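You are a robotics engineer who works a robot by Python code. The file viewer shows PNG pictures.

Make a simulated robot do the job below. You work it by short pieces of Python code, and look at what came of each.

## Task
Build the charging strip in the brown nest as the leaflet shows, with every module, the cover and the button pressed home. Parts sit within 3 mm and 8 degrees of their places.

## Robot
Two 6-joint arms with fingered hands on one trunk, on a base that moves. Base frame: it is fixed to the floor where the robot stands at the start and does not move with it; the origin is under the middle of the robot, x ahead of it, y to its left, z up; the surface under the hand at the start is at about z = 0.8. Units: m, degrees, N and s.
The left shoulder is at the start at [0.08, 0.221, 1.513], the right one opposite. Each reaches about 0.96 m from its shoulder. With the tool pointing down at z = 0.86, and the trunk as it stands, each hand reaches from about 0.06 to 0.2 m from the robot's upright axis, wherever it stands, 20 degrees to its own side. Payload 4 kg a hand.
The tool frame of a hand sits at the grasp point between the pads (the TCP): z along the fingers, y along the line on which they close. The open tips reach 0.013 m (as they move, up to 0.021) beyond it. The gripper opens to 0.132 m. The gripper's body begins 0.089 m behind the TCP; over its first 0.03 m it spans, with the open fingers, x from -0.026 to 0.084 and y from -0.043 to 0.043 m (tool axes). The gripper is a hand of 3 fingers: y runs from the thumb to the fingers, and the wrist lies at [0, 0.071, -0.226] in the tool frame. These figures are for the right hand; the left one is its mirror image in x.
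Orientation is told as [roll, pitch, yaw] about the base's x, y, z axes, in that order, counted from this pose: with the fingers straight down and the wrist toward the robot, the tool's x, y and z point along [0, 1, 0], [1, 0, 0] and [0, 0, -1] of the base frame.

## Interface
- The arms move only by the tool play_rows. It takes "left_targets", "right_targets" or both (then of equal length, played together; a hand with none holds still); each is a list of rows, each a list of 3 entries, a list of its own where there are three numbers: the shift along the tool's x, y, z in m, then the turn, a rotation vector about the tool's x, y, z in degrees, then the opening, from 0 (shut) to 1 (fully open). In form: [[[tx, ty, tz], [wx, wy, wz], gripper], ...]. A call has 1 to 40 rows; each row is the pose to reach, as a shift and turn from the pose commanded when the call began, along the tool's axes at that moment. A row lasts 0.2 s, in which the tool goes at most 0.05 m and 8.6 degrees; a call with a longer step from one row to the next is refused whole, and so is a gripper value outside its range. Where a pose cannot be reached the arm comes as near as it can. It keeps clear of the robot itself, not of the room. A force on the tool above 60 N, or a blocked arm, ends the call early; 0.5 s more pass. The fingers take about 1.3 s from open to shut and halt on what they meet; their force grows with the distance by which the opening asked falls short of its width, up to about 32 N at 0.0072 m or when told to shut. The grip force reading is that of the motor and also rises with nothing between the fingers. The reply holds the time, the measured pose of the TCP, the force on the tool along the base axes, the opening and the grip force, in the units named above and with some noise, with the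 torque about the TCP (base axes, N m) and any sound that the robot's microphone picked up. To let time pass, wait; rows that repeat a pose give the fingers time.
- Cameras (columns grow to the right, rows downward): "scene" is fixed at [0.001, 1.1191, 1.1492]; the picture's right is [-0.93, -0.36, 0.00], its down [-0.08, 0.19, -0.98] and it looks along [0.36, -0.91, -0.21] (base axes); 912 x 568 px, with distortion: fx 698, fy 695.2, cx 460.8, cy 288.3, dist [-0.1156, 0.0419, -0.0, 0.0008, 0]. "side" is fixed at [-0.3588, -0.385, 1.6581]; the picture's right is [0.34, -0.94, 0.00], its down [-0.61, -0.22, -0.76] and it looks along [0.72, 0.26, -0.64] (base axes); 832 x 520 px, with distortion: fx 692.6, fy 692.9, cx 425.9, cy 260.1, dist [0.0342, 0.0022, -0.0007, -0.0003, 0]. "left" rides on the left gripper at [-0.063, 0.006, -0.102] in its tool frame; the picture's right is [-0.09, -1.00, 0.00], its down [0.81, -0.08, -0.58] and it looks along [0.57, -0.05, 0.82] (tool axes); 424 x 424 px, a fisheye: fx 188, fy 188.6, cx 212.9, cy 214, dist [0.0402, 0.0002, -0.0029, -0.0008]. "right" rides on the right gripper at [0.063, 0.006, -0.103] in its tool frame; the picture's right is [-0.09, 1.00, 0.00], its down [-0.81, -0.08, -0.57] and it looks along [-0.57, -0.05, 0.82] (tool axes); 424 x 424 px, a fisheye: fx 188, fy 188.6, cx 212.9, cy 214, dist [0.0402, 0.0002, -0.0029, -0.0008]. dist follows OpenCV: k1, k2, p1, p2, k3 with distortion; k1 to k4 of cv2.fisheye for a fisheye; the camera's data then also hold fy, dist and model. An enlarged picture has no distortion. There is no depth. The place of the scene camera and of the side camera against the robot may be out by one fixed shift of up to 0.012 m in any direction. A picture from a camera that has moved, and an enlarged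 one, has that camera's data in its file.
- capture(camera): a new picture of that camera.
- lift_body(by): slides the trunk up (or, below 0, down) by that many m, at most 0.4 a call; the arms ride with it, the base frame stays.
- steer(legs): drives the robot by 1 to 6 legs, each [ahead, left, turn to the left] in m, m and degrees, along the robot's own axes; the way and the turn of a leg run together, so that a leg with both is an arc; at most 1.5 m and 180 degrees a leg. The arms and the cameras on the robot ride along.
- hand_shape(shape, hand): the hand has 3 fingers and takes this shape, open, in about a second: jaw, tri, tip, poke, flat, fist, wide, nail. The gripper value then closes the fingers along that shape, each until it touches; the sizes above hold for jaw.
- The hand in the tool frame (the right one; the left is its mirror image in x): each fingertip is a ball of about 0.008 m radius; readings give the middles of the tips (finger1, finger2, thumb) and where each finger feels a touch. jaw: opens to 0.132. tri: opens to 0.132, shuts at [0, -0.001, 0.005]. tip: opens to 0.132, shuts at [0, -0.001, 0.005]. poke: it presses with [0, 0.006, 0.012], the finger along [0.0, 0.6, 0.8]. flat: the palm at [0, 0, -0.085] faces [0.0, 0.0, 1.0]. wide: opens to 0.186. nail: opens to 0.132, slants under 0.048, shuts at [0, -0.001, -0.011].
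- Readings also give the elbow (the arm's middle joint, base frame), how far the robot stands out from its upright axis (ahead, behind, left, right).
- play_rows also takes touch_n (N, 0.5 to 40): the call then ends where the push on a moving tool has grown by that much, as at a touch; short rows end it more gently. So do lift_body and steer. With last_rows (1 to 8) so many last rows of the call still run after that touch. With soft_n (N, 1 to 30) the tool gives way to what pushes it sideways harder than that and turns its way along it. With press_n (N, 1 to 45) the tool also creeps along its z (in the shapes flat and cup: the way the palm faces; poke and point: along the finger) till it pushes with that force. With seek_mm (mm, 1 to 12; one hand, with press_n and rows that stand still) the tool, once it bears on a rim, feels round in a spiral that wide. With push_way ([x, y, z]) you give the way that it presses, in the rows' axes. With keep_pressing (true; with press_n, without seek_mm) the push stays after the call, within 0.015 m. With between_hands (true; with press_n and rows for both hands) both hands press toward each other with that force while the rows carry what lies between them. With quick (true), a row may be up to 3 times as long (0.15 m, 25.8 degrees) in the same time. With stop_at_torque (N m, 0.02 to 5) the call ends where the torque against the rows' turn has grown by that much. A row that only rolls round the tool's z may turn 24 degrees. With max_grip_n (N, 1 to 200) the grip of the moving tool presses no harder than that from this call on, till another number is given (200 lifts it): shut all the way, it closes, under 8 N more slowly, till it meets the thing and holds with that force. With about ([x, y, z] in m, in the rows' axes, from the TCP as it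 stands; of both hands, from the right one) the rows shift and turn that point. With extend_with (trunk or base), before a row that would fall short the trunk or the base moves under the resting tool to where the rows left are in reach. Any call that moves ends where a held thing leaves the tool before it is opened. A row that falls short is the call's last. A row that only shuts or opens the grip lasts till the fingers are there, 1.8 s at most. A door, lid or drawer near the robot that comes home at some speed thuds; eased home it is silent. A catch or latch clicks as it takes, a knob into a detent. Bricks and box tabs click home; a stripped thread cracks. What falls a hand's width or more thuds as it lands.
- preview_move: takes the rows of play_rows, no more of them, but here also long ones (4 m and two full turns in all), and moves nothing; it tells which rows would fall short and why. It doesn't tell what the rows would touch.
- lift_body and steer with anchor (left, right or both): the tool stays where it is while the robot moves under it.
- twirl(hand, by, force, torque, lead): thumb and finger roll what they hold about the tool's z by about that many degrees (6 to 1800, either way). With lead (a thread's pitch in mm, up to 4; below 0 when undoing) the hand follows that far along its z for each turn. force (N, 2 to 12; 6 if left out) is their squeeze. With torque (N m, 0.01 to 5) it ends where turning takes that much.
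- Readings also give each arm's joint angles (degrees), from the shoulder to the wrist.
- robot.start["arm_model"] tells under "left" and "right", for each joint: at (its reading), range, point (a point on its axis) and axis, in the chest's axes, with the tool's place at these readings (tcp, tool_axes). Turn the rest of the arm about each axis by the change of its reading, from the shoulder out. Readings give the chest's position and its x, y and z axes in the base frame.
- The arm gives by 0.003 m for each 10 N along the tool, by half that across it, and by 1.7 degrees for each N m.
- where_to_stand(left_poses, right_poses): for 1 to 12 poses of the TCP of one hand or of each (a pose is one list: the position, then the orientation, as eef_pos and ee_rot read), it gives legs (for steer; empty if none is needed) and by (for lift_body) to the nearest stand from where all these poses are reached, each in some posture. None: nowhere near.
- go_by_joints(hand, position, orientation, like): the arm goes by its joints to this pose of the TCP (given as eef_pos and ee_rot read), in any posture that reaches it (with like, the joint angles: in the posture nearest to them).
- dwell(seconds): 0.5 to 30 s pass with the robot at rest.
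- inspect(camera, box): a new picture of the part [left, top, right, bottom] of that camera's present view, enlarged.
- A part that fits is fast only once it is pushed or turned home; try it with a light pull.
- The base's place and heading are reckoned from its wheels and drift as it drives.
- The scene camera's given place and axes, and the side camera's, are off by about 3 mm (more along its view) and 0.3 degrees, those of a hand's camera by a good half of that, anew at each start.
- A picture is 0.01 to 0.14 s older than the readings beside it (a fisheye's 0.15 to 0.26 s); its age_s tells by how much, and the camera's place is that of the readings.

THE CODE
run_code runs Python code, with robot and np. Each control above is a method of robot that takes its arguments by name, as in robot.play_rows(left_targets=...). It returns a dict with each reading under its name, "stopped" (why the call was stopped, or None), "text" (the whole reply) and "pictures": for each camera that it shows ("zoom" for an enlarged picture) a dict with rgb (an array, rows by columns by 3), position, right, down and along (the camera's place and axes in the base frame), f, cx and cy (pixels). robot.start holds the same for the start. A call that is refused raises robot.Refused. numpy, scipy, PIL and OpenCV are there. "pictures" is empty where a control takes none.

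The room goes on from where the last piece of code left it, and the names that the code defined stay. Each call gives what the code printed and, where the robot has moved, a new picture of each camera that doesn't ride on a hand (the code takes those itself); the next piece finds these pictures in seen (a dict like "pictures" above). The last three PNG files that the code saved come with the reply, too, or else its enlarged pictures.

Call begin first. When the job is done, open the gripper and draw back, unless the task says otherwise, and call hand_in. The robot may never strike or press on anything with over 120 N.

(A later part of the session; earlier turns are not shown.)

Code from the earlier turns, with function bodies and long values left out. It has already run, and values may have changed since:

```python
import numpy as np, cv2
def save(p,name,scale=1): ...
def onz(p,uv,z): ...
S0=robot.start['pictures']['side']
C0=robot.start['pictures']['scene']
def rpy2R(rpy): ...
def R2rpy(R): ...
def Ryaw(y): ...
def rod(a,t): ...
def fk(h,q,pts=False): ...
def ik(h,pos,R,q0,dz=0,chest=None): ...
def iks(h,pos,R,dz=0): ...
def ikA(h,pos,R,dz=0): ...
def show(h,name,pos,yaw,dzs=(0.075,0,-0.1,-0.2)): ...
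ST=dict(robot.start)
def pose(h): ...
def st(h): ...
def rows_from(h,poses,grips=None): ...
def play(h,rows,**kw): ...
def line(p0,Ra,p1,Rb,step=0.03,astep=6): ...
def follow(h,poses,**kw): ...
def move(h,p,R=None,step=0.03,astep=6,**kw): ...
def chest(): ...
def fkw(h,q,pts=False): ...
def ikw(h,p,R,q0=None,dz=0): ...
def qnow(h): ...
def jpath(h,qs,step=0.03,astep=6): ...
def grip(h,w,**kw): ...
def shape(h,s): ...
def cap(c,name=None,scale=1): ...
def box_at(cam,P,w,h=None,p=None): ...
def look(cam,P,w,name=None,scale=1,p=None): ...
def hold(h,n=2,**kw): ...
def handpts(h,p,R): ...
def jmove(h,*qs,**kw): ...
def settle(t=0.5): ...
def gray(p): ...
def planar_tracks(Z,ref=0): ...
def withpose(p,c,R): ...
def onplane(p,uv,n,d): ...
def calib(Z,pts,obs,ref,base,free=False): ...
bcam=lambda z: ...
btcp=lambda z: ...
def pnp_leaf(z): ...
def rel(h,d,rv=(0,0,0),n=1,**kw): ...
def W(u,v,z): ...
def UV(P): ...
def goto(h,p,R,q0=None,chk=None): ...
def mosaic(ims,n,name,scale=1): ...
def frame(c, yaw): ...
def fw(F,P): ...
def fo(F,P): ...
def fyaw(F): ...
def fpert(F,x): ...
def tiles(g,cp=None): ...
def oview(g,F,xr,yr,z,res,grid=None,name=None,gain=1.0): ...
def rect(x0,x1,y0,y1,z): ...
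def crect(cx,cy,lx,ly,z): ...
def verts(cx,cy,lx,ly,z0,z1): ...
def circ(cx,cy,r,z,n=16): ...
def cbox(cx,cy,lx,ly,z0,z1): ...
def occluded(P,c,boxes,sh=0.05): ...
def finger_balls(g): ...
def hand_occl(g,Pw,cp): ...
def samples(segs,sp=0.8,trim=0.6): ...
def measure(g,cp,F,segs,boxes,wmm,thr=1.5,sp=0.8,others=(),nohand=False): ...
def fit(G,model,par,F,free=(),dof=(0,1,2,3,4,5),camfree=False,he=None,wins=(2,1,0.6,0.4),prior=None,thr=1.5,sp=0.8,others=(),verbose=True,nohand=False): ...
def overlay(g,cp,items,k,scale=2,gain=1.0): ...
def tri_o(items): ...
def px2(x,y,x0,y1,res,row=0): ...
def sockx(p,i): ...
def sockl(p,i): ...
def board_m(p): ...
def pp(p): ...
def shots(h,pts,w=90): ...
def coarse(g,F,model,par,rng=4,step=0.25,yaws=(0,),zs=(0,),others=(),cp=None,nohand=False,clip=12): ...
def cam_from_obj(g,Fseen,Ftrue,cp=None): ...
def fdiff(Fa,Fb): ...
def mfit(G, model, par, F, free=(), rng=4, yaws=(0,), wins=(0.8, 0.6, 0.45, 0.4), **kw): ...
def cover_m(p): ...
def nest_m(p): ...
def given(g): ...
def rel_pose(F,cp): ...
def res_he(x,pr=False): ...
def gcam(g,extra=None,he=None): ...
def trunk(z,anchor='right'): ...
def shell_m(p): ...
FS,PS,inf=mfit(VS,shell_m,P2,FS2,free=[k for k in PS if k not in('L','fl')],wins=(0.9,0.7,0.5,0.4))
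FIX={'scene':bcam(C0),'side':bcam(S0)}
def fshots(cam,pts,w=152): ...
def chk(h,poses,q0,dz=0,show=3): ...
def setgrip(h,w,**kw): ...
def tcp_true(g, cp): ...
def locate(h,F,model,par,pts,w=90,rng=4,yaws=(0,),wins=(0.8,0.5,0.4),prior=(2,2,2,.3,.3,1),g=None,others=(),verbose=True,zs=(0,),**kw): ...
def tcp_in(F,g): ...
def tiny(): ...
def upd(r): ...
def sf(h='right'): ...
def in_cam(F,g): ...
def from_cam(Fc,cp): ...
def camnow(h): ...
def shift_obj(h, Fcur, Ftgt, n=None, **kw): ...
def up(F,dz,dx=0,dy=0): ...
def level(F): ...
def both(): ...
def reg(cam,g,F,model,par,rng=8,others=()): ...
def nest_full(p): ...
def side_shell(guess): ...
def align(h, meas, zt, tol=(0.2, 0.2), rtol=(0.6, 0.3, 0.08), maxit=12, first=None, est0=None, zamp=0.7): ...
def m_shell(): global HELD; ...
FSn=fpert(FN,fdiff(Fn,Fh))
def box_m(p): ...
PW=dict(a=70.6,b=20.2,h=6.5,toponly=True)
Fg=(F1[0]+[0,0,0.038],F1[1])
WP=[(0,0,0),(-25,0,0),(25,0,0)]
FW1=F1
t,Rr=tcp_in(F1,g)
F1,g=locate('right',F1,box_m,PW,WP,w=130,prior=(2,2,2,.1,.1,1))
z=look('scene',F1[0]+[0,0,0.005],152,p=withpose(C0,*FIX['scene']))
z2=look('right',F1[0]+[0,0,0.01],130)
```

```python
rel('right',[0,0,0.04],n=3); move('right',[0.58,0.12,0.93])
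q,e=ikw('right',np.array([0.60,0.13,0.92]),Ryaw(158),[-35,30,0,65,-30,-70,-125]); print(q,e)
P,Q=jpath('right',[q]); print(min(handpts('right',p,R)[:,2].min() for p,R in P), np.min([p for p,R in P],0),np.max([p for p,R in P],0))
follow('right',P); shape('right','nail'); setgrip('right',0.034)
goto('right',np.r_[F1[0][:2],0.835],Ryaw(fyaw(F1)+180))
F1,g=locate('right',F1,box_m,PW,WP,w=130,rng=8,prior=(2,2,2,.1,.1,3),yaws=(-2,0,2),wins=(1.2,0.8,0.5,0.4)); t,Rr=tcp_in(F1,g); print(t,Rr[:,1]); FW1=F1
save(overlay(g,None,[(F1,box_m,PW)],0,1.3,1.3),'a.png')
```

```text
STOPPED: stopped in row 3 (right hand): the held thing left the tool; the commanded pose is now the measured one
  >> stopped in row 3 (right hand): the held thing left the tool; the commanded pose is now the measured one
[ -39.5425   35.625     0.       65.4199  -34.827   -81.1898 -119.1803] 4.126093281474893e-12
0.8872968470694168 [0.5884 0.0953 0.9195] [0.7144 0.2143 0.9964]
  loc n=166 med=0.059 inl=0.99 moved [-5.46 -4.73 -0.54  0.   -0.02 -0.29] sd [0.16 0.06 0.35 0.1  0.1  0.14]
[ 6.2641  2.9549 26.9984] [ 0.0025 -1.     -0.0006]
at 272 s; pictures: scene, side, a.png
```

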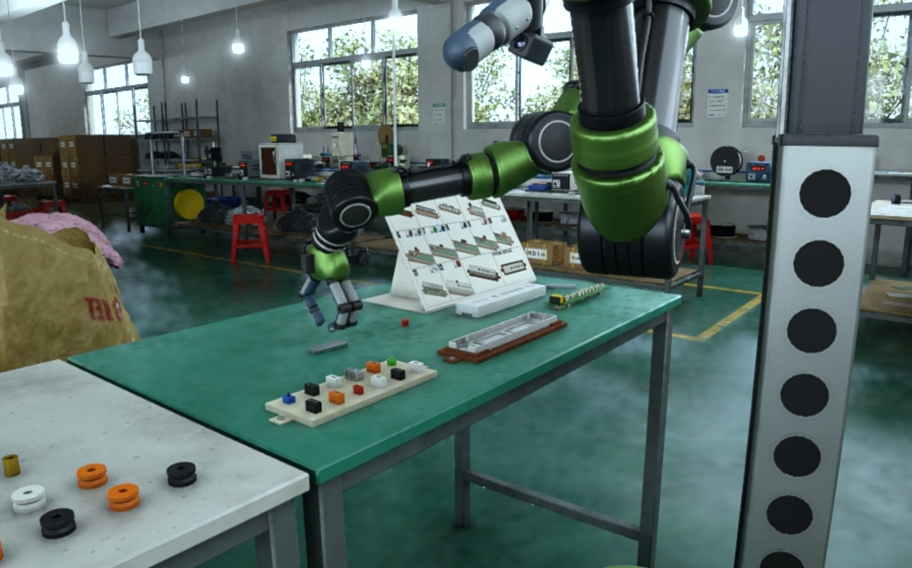

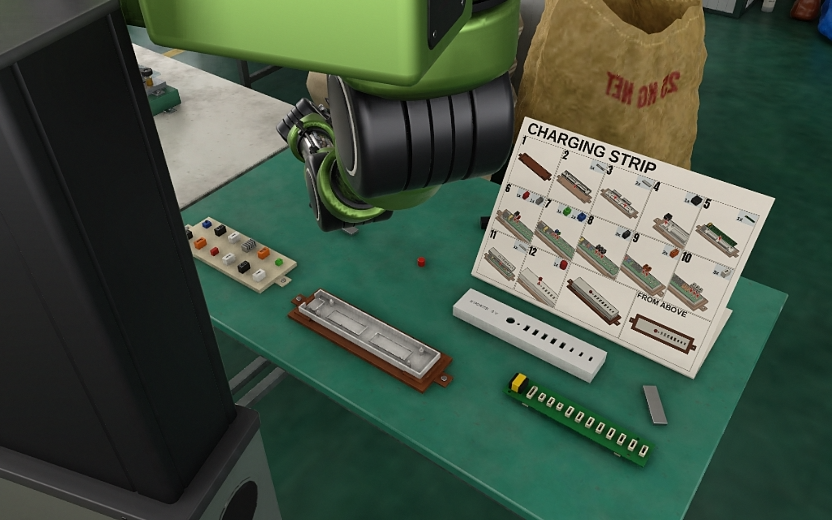

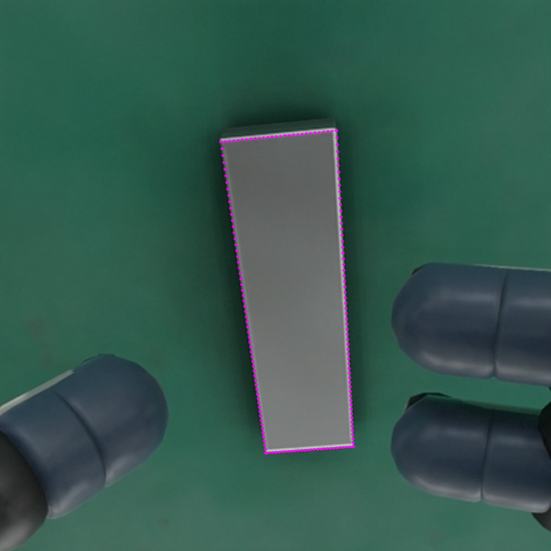

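```python
rel('right',F1[1]@np.array([-t[0],-t[1]+0.5,-20])*1e-3,n=3); settle(0.5); rel('right',[0,0,-0.008],n=3)
hold('right',8,press_n=3); sf()
F1,g=locate('right',F1,box_m,PW,WP,w=130,prior=(2,2,2,.1,.1,1)); print(tcp_in(F1,g)[0])
play('right',[[[0,0,0],[0,0,0],0.0]]*8,max_grip_n=5,press_n=3); sf(); print(ST['right_fingertips'])
rel('right',[0,0,0.016],n=3); settle(1); sf(); settle(3); sf()
z=look('scene',F1[0]+[0,0,0.015],152,p=withpose(C0,*FIX['scene'])); z2=look('right',F1[0]+[0,0,0.016],130)
save(np.hstack([z2['rgb'],z['rgb'][72:496]]),'a.png')
```

```text
>> right hand out of reach, approached as far as the arm can: row 5 (row 5: the arm is stretched; short by 0.0 m and 0.0 degrees)
  pos [0.6264 0.145  0.8016] F [-0.8, 0.4, 0.2] M [-0.02, -0.01, -0.01] op 0.034 gf 0.1 touch None
  loc n=166 med=0.056 inl=0.99 moved [ 0.17  0.66  0.41  0.   -0.04 -0.02] sd [0.12 0.05 0.24 0.1  0.1  0.12]
[ 1.0461  0.5371 -6.3137]
  pos [0.6274 0.1445 0.8034] F [0.5, -0.5, 2.9] M [-0.03, -0.04, 0.02] op 0.0124 gf 4.7 touch [[0.0111, 0.009, -0.0041], [-0.0124, 0.0088, -0.0035], [0.0001, -0.0112, -0.0046]]
[[0.012, 0.0135, -0.0112], [-0.0116, 0.014, -0.011], [-0.0001, -0.0126, -0.0134]]
  pos [0.6261 0.1452 0.8185] F [-0.5, 0.1, -1.3] M [0.03, -0.02, 0.0] op 0.0117 gf 4.7 touch [[0.0113, 0.0093, -0.0044], [-0.0123, 0.0083, -0.0044], [0.0005, -0.0103, -0.0041]]
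  pos [0.6261 0.1452 0.8185] F [-0.5, 0.5, -0.4] M [0.03, 0.02, -0.03] op 0.0113 gf 5.1 touch [[0.0118, 0.0089, -0.0031], [-0.0107, 0.0095, -0.0038], [0.0001, -0.011, -0.0035]]
at 285 s; pictures: scene, side, a.png
```

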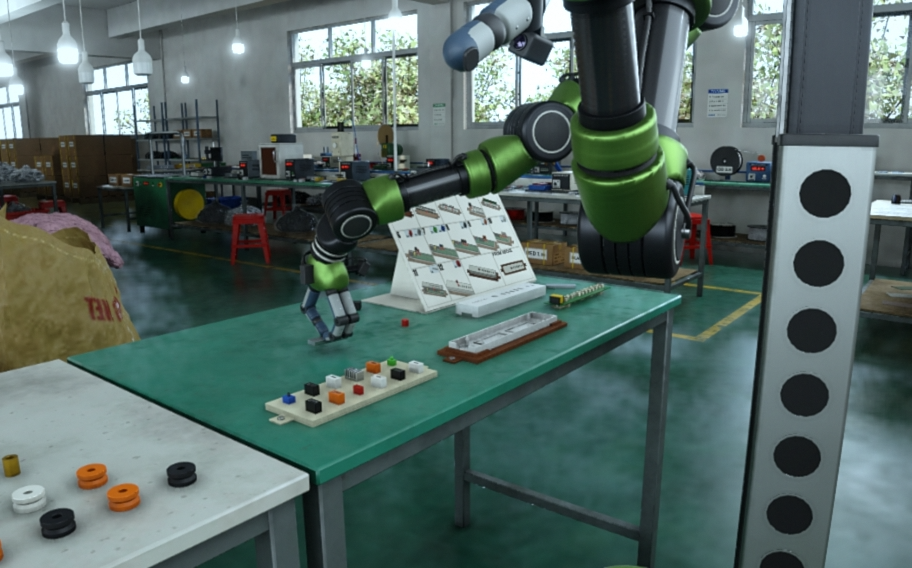

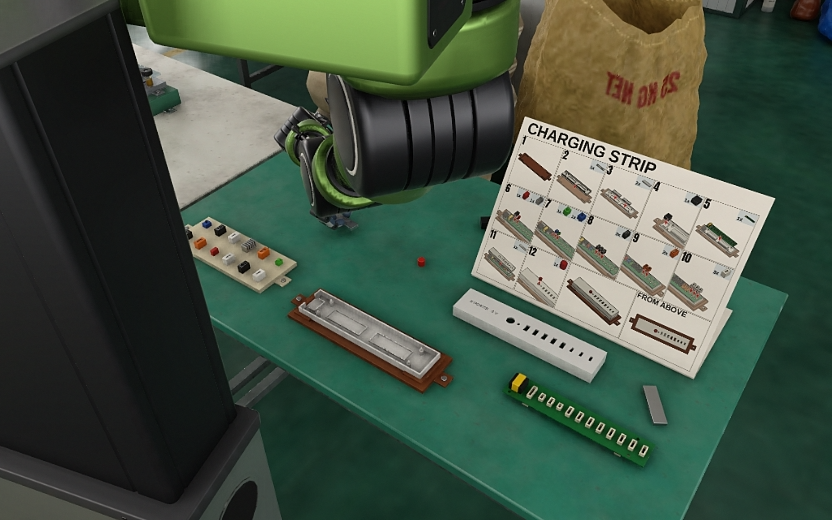

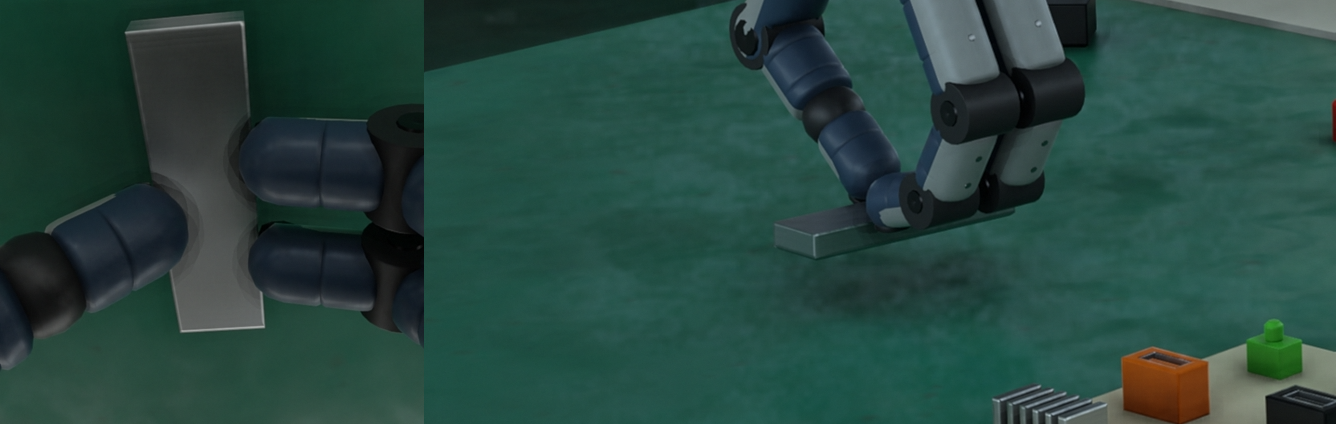

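```python
Fg=(F1[0]+[0,0,0.016],F1[1])
F1,g=locate('right',Fg,box_m,PW,WP,w=130,prior=(2,2,2,3,3,3),yaws=(-2,-1,0,1,2),wins=(1.2,0.8,0.5,0.4)); print(tcp_in(F1,g)[0]); HELD=in_cam(F1,g)
rel('right',[0,0,0.035],n=3); sf()
POCK=[up(FSn,2.5,PS['p0']),up(FSn,2.5,PS['p1'])]
move('right',[0.52,0.09,0.856],Ryaw(160),step=0.02); trunk(1.50); sf()
move('right',POCK[0][0]+[0,0,0.035],Ryaw(164),step=0.02); settle(0.6); sf(); st('right')
def m_weight(k):
    global HELD
    settle(0.5); Fh=from_cam(HELD,camnow('right'))
    g=shots('right',[fw(Fh,p) for p in ((-22,0,0),(22,0,0))]+[fw(FSn,p) for p in ((PS['p%d'%k]+s,0,5) for s in (-60,0,55,100))],110)
    Fh,_=locate('right',Fh,box_m,PW,None,g=g,rng=1.5,prior=(2,2,2,1.5,1.5,2)); HELD=in_cam(Fh,g)
    Fs,_=locate('right',FSn,shell_m,PS,None,g=g,rng=3,others=[(Fh,box_m(PW)[1])],prior=(2,2,2,.2,.2,.5))
    m_weight.g=g; m_weight.Fs=Fs
    return up(Fh,-6.5),up(Fs,2.5,PS['p%d'%k])
Fh,Ft=m_weight(0); print(fdiff(Ft,Fh).round(2)); g=m_weight.g
mosaic([overlay(g,None,[(up(Fh,6.5),box_m,PW),(m_weight.Fs,shell_m,PS)],k,1.0,1.3) for k in (0,1,2)],3,'a.png')
```

```text
loc n=108 med=0.011 inl=0.97 moved [ 1.12 -0.13 -1.41 -0.97  0.92  0.  ] sd [0.2  0.07 0.43 1.13 0.42 0.13]
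[ 0.5636 -0.3795 -4.3101]
  pos [0.626  0.1448 0.853 ] F [-0.6, -0.6, -1.2] M [0.03, -0.05, -0.03] op 0.0111 gf 4.9 touch [[0.0114, 0.0098, -0.0031], [-0.0116, 0.0097, -0.0031], [0.001, -0.0104, -0.0035]]
  pos [0.5209 0.0902 0.8556] F [0.6, 0.2, -1.6] M [0.01, 0.01, -0.02] op 0.0113 gf 4.8 touch [[0.0107, 0.0089, -0.0026], [-0.0127, 0.0088, -0.0035], [0.0003, -0.01, -0.0034]]
  pos [0.3718 0.0205 0.8456] F [0.4, 0.4, -0.2] M [-0.03, 0.02, 0.01] op 0.0113 gf 5.6 touch [[0.0115, 0.0093, -0.0021], [-0.0112, 0.0091, -0.0029], [-0.0005, -0.0111, -0.0032]]
right [0.3718 0.0205 0.8456] [0.0, 0.2, 164.1] F [0.4, 0.4, -0.2] M [-0.03, 0.02, 0.01] op 0.0113 gf 5.6 q [-49.5, -5.5, 0.0, 93.9, -37.9, -73.1, -108.1] ch [0.0017, 0.002, 1.495]
  loc n=108 med=0.019 inl=0.96 moved [ 0.35  0.18 -0.03 -0.41 -1.25  0.14] sd [0.18 0.07 0.4  0.86 0.38 0.14]
  loc n=706 med=0.056 inl=0.86 moved [ 0.97  0.62 -0.07 -0.   -0.12 -0.01] sd [0.03 0.03 0.07 0.15 0.04 0.03]
[-0.44 -0.59 32.86 -1.15 -0.21  0.22]
at 295 s; pictures: scene, side, a.png
```

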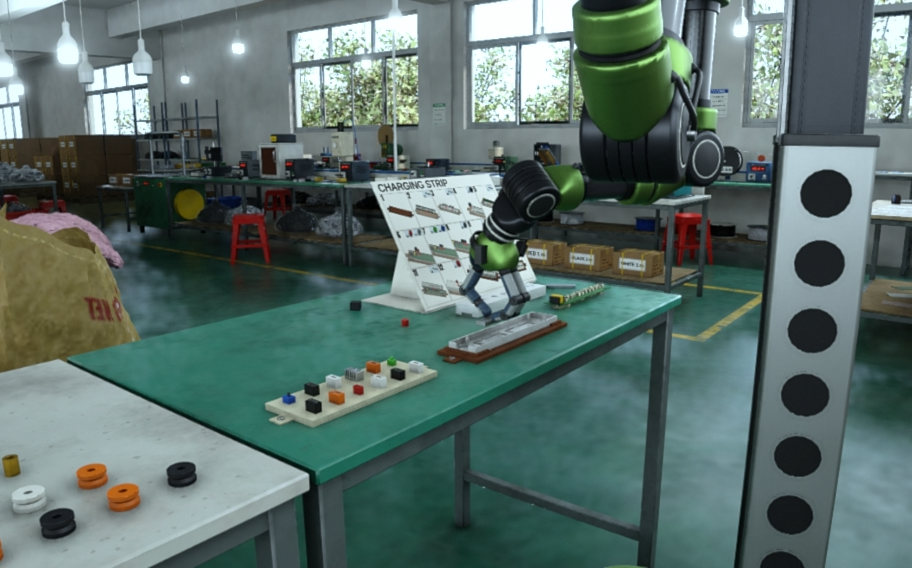

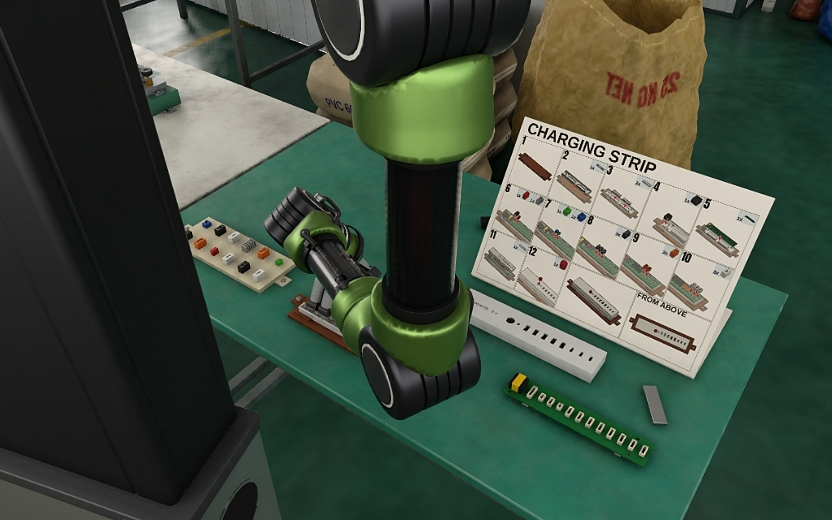

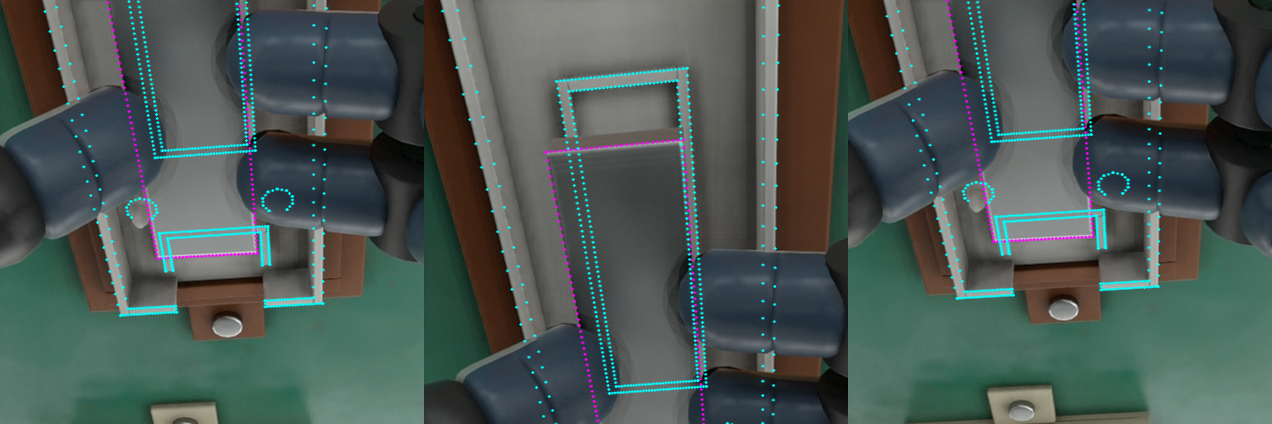

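```python
PW.update(a=70.3,b=20.1)
Fh,Ft,ok=align('right',lambda:m_weight(0),6.0,tol=(0.3,0.3),rtol=(3,1.0,0.35),maxit=7)
sf(); r=hold('right',7,press_n=2.5); sf()
Fh,Ft=m_weight(0); print(fdiff(Ft,Fh).round(2)); g=m_weight.g
z=look('scene',Ft[0]+[0,0,0.015],152,p=withpose(C0,*FIX['scene']))
save(np.hstack([g['z'][1]['rgb'],z['rgb'][72:496]]),'a.png')
```

```text
loc n=107 med=0.019 inl=0.97 moved [-0.15 -0.24 -0.06  0.53  0.05 -0.31] sd [0.18 0.08 0.38 0.89 0.36 0.15]
  loc n=709 med=0.061 inl=0.82 moved [ 0.96  0.62 -0.07 -0.01 -0.1  -0.01] sd [0.03 0.03 0.07 0.15 0.04 0.03]
  align 0 [-0.6  -0.78 32.79 -0.61 -0.19 -0.1 ]
  loc n=108 med=0.034 inl=0.99 moved [ 0.63  0.02  1.71  0.01 -0.63  0.15] sd [0.18 0.07 0.38 0.85 0.36 0.14]
  loc n=671 med=0.057 inl=0.87 moved [-0.31  1.78 -0.06  0.03  0.02  0.14] sd [0.04 0.03 0.13 0.14 0.06 0.02]
  align 1 [ 1.24 -0.1   8.17 -0.53 -0.88  0.04]
  loc n=110 med=0.035 inl=0.84 moved [ 0.68 -0.01  1.45  0.07 -1.25 -0.08] sd [0.19 0.07 0.39 0.84 0.36 0.16]
  loc n=683 med=0.054 inl=0.89 moved [-0.25  0.96  0.45  0.    0.01  0.  ] sd [0.04 0.03 0.12 0.14 0.06 0.02]
  align 2 [ 0.71 -0.02  7.12 -0.47 -2.09 -0.02]
  loc n=110 med=0.018 inl=0.85 moved [ 0.04  0.18  0.18 -0.58 -0.27 -0.03] sd [0.19 0.07 0.36 0.83 0.33 0.15]
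  loc n=681 med=0.053 inl=0.88 moved [ 0.66  1.27 -0.22  0.07 -0.02  0.05] sd [0.04 0.03 0.12 0.14 0.06 0.03]
  align 3 [ 0.3   0.01  6.7  -0.77 -2.2  -0.06]
  loc n=110 med=0.022 inl=0.90 moved [ 0.23 -0.2  -0.16 -0.27  0.96  0.21] sd [0.18 0.09 0.35 0.84 0.33 0.17]
  loc n=669 med=0.051 inl=0.90 moved [-0.23  0.39 -0.18  0.02  0.    0.19] sd [0.04 0.03 0.12 0.14 0.06 0.03]
  align 4 [ 0.44  0.01  7.04 -0.67 -0.06  0.1 ]
  loc n=112 med=0.030 inl=0.93 moved [ 0.09  0.14  0.31 -0.89 -0.62 -0.04] sd [0.18 0.09 0.36 0.83 0.34 0.16]
  loc n=670 med=0.048 inl=0.89 moved [-0.91  0.02 -0.3  -0.02  0.09  0.09] sd [0.04 0.03 0.12 0.14 0.06 0.02]
  align 5 [ 0.54 -0.05  6.67 -1.72 -0.75  0.08]
  loc n=112 med=0.019 inl=0.93 moved [ 0.02 -0.02  0.05 -0.29 -0.18 -0.03] sd [0.18 0.08 0.35 0.78 0.32 0.15]
  loc n=668 med=0.053 inl=0.90 moved [-0.83  0.01 -0.25 -0.02  0.09  0.08] sd [0.04 0.03 0.12 0.14 0.06 0.03]
  align 6 [ 0.59 -0.04  6.59 -2.06 -0.91  0.05]
  pos [0.3733 0.0232 0.8164] F [1.0, -0.9, 3.5] M [-0.01, 0.14, 0.02] op 0.0124 gf 5.2 touch [[0.0124, 0.021, -0.0054], [-0.0107, 0.0087, -0.0044], [-0.0013, -0.0109, -0.0033]]
  pos [0.3734 0.0233 0.8168] F [0.2, -2.1, 1.2] M [0.01, 0.11, 0.02] op 0.012 gf 5.1 touch [[0.0121, 0.0185, -0.0053], [-0.0115, 0.009, -0.0041], [-0.0006, -0.0114, -0.0031]]
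  loc n=112 med=0.019 inl=0.93 moved [-0.04  0.02 -0.15  0.19  0.55  0.02] sd [0.18 0.09 0.34 0.8  0.32 0.15]
  loc n=668 med=0.049 inl=0.90 moved [-0.87 -0.08 -0.27 -0.04  0.1   0.08] sd [0.04 0.03 0.12 0.14 0.06 0.03]
[ 0.4  -0.04  6.84 -1.71 -0.33  0.08]
at 305 s; pictures: scene, side, a.png
```

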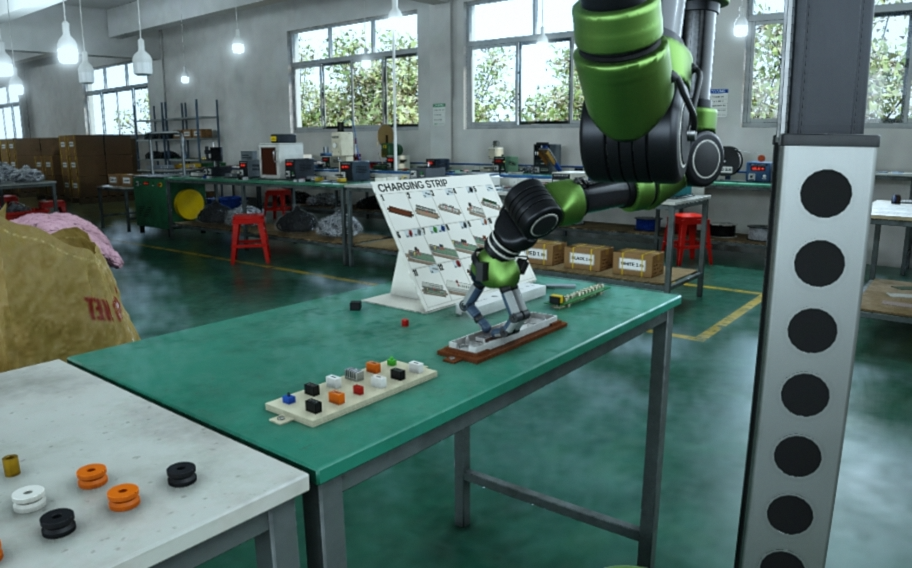

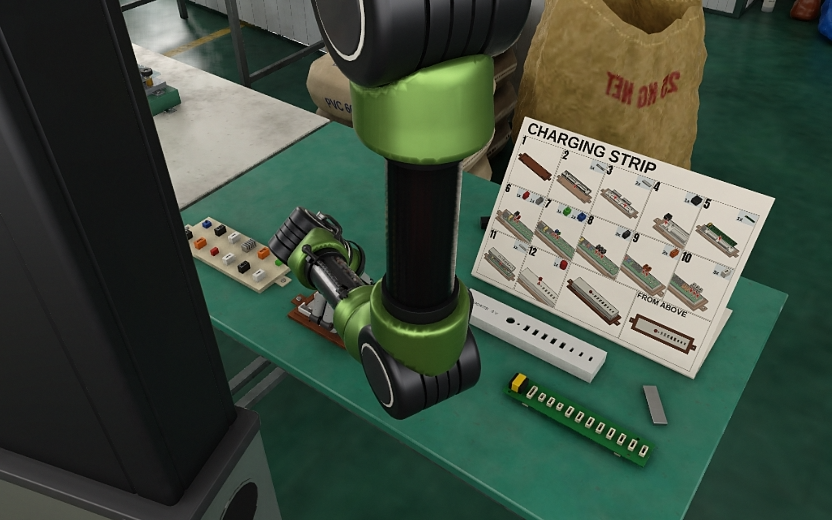

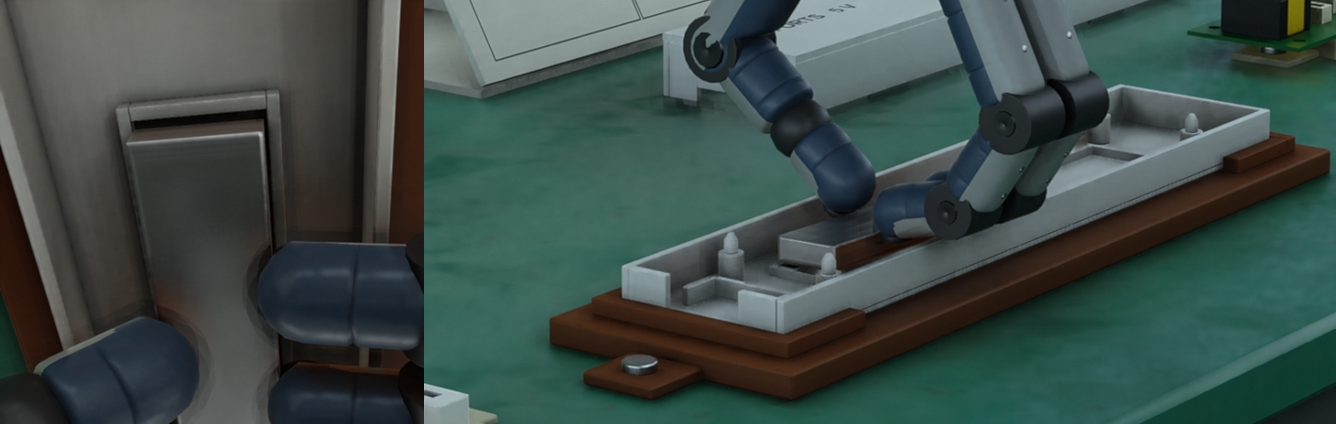

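```python
rel('right',[0,0,0.002]); 
Fh,Ft,ok=align('right',lambda:m_weight(0),8.3,tol=(0.25,0.2),rtol=(3,1.5,0.3),maxit=8); sf()
if ok:
    setgrip('right',0.030); sf(); rel('right',[0,0,0.03],n=3); settle(0.5)
    g=shots('right',[fw(FSn,[PS['p0']+s,0,5]) for s in (-20,20)],100)
    z=look('scene',Ft[0]+[0,0,0.015],152,p=withpose(C0,*FIX['scene']))
    save(np.hstack([g['z'][1]['rgb'],z['rgb'][72:496]]),'a.png')
else: tiny()
```

```text
loc n=110 med=0.032 inl=0.99 moved [-0.95  0.04 -1.43  0.32  1.23 -0.23] sd [0.18 0.07 0.36 0.93 0.36 0.12]
  loc n=679 med=0.054 inl=0.89 moved [ 0.16  0.45 -0.3  -0.01 -0.07  0.04] sd [0.04 0.03 0.12 0.14 0.06 0.03]
  align 0 [-0.37  0.27  6.76 -1.2   0.96 -0.2 ]
  loc n=110 med=0.016 inl=0.99 moved [-0.57  0.06 -1.21  0.41  1.19 -0.06] sd [0.17 0.07 0.35 0.9  0.36 0.11]
  loc n=701 med=0.053 inl=0.89 moved [-0.3   0.08  0.16 -0.05  0.07  0.1 ] sd [0.04 0.03 0.12 0.14 0.06 0.03]
  align 1 [-1.09  0.56  7.03 -0.84  2.18 -0.28]
  loc n=110 med=0.013 inl=0.99 moved [-0.04 -0.03 -0.04  0.31  0.19  0.  ] sd [0.16 0.06 0.34 0.87 0.34 0.11]
  loc n=689 med=0.053 inl=0.88 moved [ 0.15  0.28 -0.38 -0.09  0.03  0.08] sd [0.04 0.03 0.13 0.14 0.06 0.03]
  align 2 [-0.81 -0.15  8.56  0.71  1.36  0.23]
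  loc n=109 med=0.013 inl=0.99 moved [-0.02  0.01 -0.08  0.08  0.1   0.01] sd [0.16 0.06 0.34 0.87 0.35 0.11]
  loc n=706 med=0.055 inl=0.89 moved [-0.53  0.55  0.23 -0.04 -0.04  0.02] sd [0.04 0.03 0.12 0.14 0.06 0.03]
  align 3 [-0.17  0.46  7.16  0.83  1.5   0.25]
  loc n=109 med=0.011 inl=0.99 moved [-0.03 -0.01  0.    0.08 -0.05 -0.  ] sd [0.15 0.06 0.35 0.85 0.34 0.11]
  loc n=698 med=0.051 inl=0.90 moved [ 0.01 -0.02 -0.21 -0.02  0.01  0.14] sd [0.04 0.03 0.13 0.14 0.06 0.03]
  align 4 [-0.48  0.03  8.38  0.74  0.68  0.26]
  loc n=109 med=0.032 inl=0.85 moved [ 0.72 -0.22  0.69  0.   -0.45  0.43] sd [0.2  0.09 0.46 0.86 0.44 0.16]
  loc n=668 med=0.056 inl=0.87 moved [ 0.77 -0.42 -0.32 -0.02 -0.06  0.16] sd [0.04 0.03 0.13 0.14 0.07 0.03]
  align 5 [ 1.28 -0.6   8.4   0.78  0.23  0.67]
  loc n=109 med=0.024 inl=0.99 moved [-0.15 -0.08 -0.27  0.12  0.43 -0.07] sd [0.17 0.07 0.37 0.87 0.38 0.13]
  loc n=701 med=0.056 inl=0.88 moved [-0.   -0.19  0.59  0.01  0.02  0.1 ] sd [0.04 0.03 0.13 0.14 0.06 0.03]
  align 6 [ 0.42 -0.37  9.24  0.5   0.27  0.09]
  loc n=109 med=0.017 inl=0.99 moved [ 0.17  0.04  0.32  0.03 -0.39  0.01] sd [0.16 0.07 0.37 0.86 0.36 0.13]
  loc n=679 med=0.060 inl=0.79 moved [-0.67  0.75  1.35  0.   -0.06  0.1 ] sd [0.08 0.03 0.13 0.14 0.07 0.03]
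  align 7 [ 0.59 -0.26  8.2   0.54 -0.04  0.12]
  pos [0.3717 0.0219 0.821 ] F [-0.9, 0.7, -0.8] M [-0.01, -0.01, 0.01] op 0.0113 gf 5.4 touch [[0.0124, 0.0093, -0.0031], [-0.0106, 0.0086, -0.0044], [-0.0001, -0.0113, -0.0023]]
at 314 s; pictures: scene, side, t.png
```

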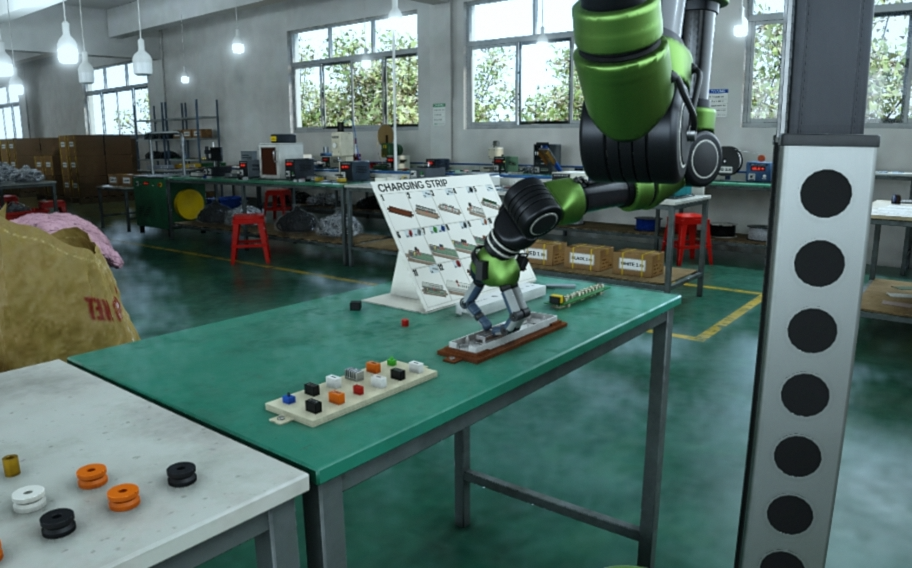

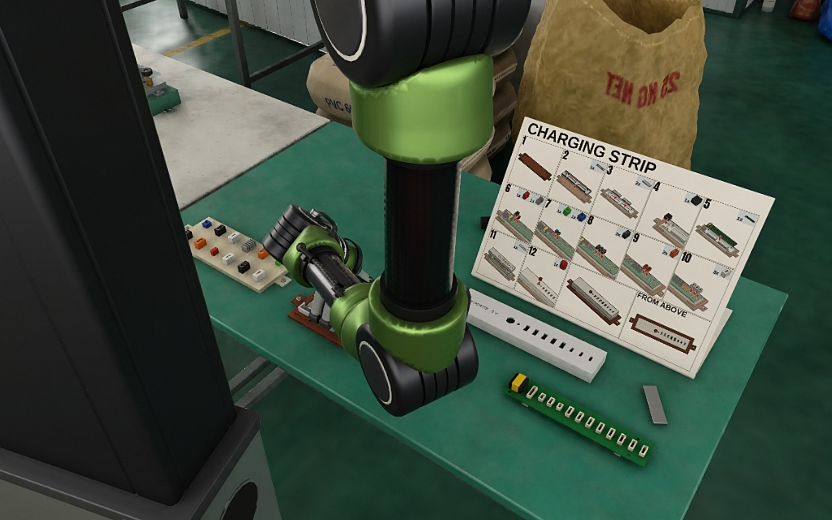

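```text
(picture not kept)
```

```python
QUIET=True
_locate=locate
def locate(*a,**k):
    k.setdefault('verbose',not QUIET); return _locate(*a,**k)
Fh,Ft,ok=align('right',lambda:m_weight(0),8.0,tol=(0.35,0.25),rtol=(3,2,0.35),maxit=10); sf()
if ok:
    setgrip('right',0.030); sf(); rel('right',[0,0,0.03],n=3); settle(0.5)
    g=shots('right',[fw(FSn,[PS['p0']+s,0,5]) for s in (-20,20)],100)
    z=look('scene',Ft[0]+[0,0,0.015],152,p=withpose(C0,*FIX['scene']))
    save(np.hstack([g['z'][1]['rgb'],z['rgb'][72:496]]),'a.png')
else: tiny()
```

```text
align 0 [ 0.15 -0.58  9.49  0.43 -0.28  0.15]
  align 1 [-0.51  0.59  6.92  0.4   0.2  -0.01]
  align 2 [ 0.14 -0.62  8.92  0.13 -0.48  0.28]
  align 3 [1.67 0.59 7.89 0.26 0.66 0.  ]
  align 4 [-0.88  0.26  8.36  0.4   0.23 -0.  ]
  align 5 [-0.83 -0.42  6.25  0.3   0.79  0.1 ]
  align 6 [-0.18 -0.1   7.89  0.28  0.4   0.05]
  pos [0.3718 0.0219 0.8214] F [0.1, 0.0, -0.1] M [0.04, -0.01, 0.0] op 0.0114 gf 5.0 touch [[0.0117, 0.009, -0.002], [-0.0103, 0.0092, -0.0032], [-0.0002, -0.0111, -0.0031]]
  pos [0.3718 0.0219 0.8216] F [-0.1, -0.2, 0.0] M [0.02, 0.02, 0.01] op 0.0292 gf 0.1 touch None
at 325 s; pictures: scene, side, a.png
```

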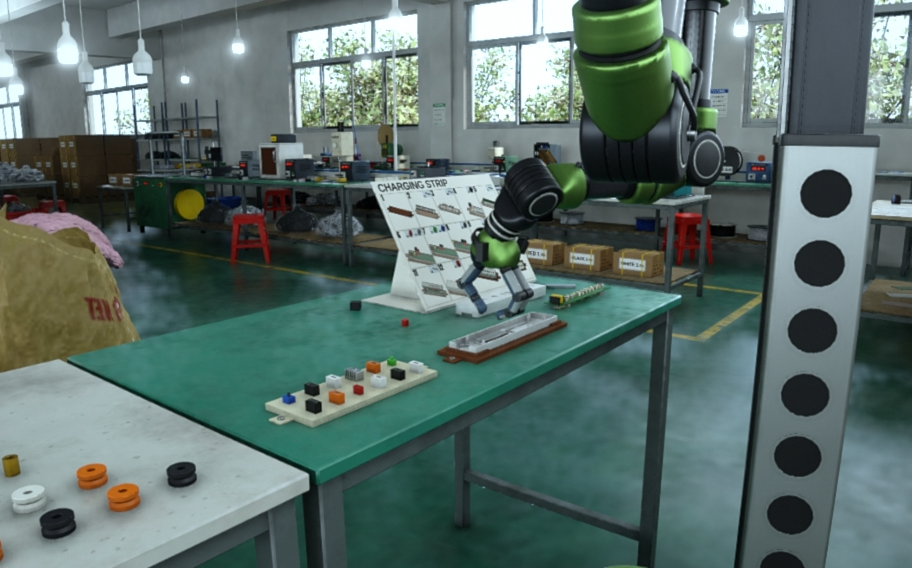

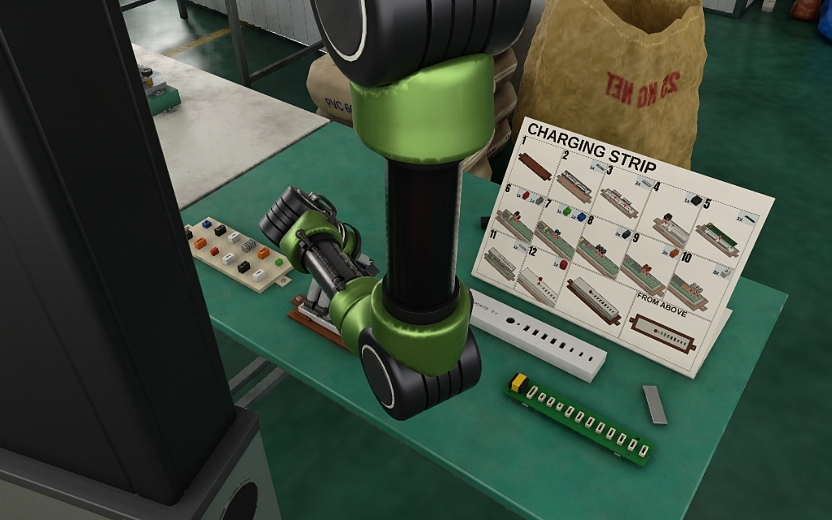

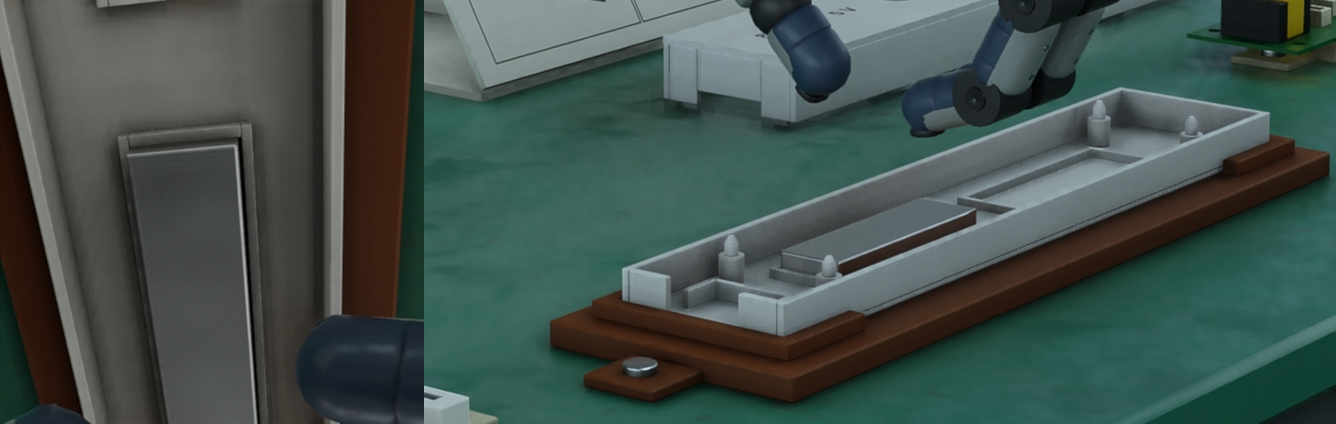

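```python
setgrip('right',0.047)
def check_weight(k):
    settle(0.5); g=shots('right',[fw(FSn,[PS['p%d'%k]+s,0,5]) for s in (-55,-22,22,60)],100)
    Fs,_=locate('right',FSn,shell_m,PS,None,g=g,rng=3,others=[(up(FSn,8.7,PS['p%d'%k]),box_m(PW)[1])],prior=(2,2,2,.2,.2,.5))
    Fw,_=locate('right',up(Fs,8.7,PS['p%d'%k]),box_m,PW,None,g=g,rng=1,prior=(2,2,2,3,3,2),zs=(-1,0,1,2,3)); print('weight top in shell',fdiff(up(Fs,0,PS['p%d'%k]),Fw).round(2))
    gs=fshots('scene',[Fw[0]],152); reg('scene',gs,Fs,shell_m,PS,rng=8)
    return overlay(gs,None,[(up(Fs,8.7,PS['p%d'%k]),box_m,PW)],0,1.5)[250:600,350:1050]
im=check_weight(0)
pw2=onz(S0,(654,405),0.806)+(FIX['side'][0]-S0['position']); print(pw2)
rel('right',[0,0,0.04],n=2); goto('right',[0.37,-0.2,0.90],Ryaw(130)); goto('right',pw2+[0,0,0.07],Ryaw(107)); st('right'); settle(0.6)
g1=shots('right',[pw2],130); FW2=frame(pw2,-73); im2=oview(g1,FW2,(-50,50),(-25,25),1.5,1/7,10); save(np.hstack([im[:350,:650],im2[:350]]),'a.png')
```

```text
weight top in shell [-0.31  0.17 10.29  0.21 -0.79  0.06]
fit n=905 med=0.172 inl=0.46 d [-0.53  0.48  0.17] sd [0.14 0.09 0.06]
[ 0.3759 -0.492   0.806 ]
right [ 0.3771 -0.4942  0.8763] [0.2, 0.1, 107.0] F [0.1, -0.4, 1.0] M [-0.02, 0.05, 0.01] op 0.0476 gf 0.1 q [36.8, -5.7, 0.0, 99.2, -25.7, -61.9, -138.2] ch [0.0024, 0.0001, 1.4966]
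at 333 s; pictures: scene, side, a.png
```

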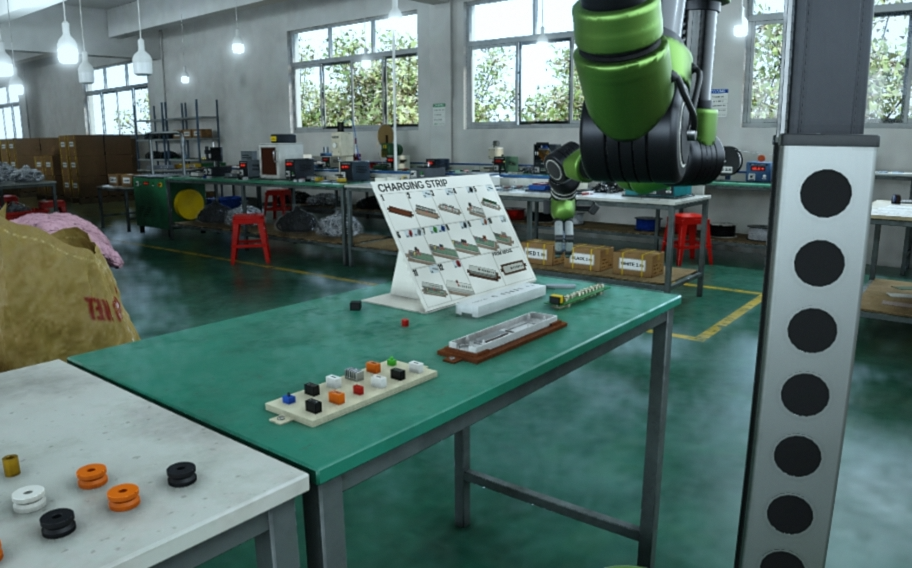

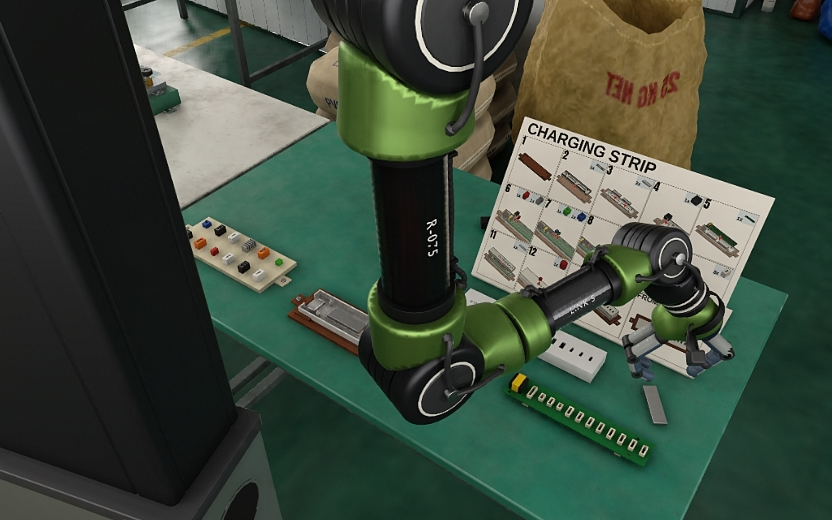

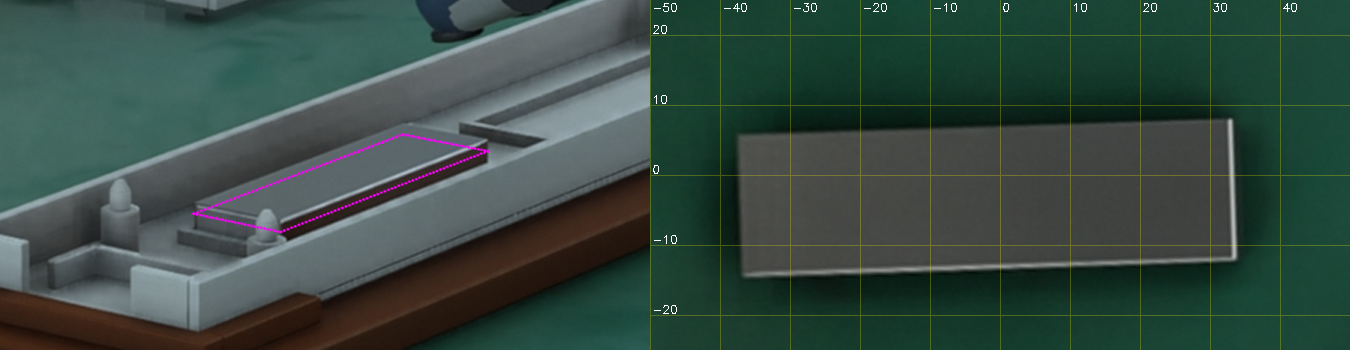

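```python
zs_=look('side',fw(FSn,[-60,0,8]),139,p=withpose(S0,*FIX['side']))
FW2=frame(fw(FW2,[-2,-3,1.5]),-73+1.85); PW['h']=6.8
setgrip('right',0.034); goto('right',np.r_[FW2[0][:2],0.835],Ryaw(fyaw(FW2)+180))
F1,g=locate('right',FW2,box_m,PW,WP,w=130,rng=5,prior=(2,2,2,.1,.1,3),yaws=(-1,0,1),wins=(1.2,0.8,0.5,0.4),verbose=True); t,Rr=tcp_in(F1,g); print(t,Rr[:,1]); FW2=F1
rel('right',F1[1]@np.array([-t[0],-t[1]+0.5,-20])*1e-3,n=3); settle(0.5); rel('right',[0,0,-0.008],n=3)
hold('right',8,press_n=3); sf()
F1,g=locate('right',F1,box_m,PW,WP,w=130,prior=(2,2,2,.1,.1,1)); print(tcp_in(F1,g)[0])
play('right',[[[0,0,0],[0,0,0],0.0]]*8,max_grip_n=5,press_n=3); sf(); print(ST['right_fingertips'])
rel('right',[0,0,0.016],n=3); settle(1); sf(); settle(2); sf()
z2=look('right',F1[0]+[0,0,0.016],130)
save(np.hstack([z2['rgb'],zs_['rgb'][48:472]]),'a.png')
```

```text
loc n=147 med=0.011 inl=0.98 moved [ 0.78  0.83  1.32  0.    0.   -0.09] sd [0.15 0.06 0.55 0.1  0.1  0.13]
[-0.1763 -1.1986 26.1518] [ 0.0032 -1.      0.0034]
  pos [ 0.3759 -0.4904  0.7994] F [0.5, -0.8, -0.2] M [-0.01, 0.0, -0.01] op 0.0338 gf 0.1 touch None
[  0.977    0.6341 -10.4363]
  pos [ 0.3762 -0.4907  0.799 ] F [0.0, -1.0, 1.9] M [-0.02, 0.01, 0.02] op 0.0163 gf 5.1 touch [[0.0108, 0.0092, -0.0096], [-0.0119, 0.0094, -0.0093], [0.0004, -0.0111, -0.0091]]
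[[0.0121, 0.0154, -0.0112], [-0.0116, 0.0151, -0.011], [0.0002, -0.0169, -0.0129]]
STOPPED: stopped in row 3 (right hand): the held thing left the tool; the commanded pose is now the measured one
  >> stopped in row 3 (right hand): the held thing left the tool; the commanded pose is now the measured one
  pos [ 0.3755 -0.4903  0.809 ] F [0.6, -0.1, 0.0] M [0.04, 0.01, 0.0] op 0.0002 gf 4.6 touch None
  pos [ 0.3755 -0.4903  0.809 ] F [-0.7, -0.1, 0.7] M [0.02, 0.01, 0.02] op 0.0002 gf 4.8 touch None
at 350 s; pictures: scene, side, a.png
```

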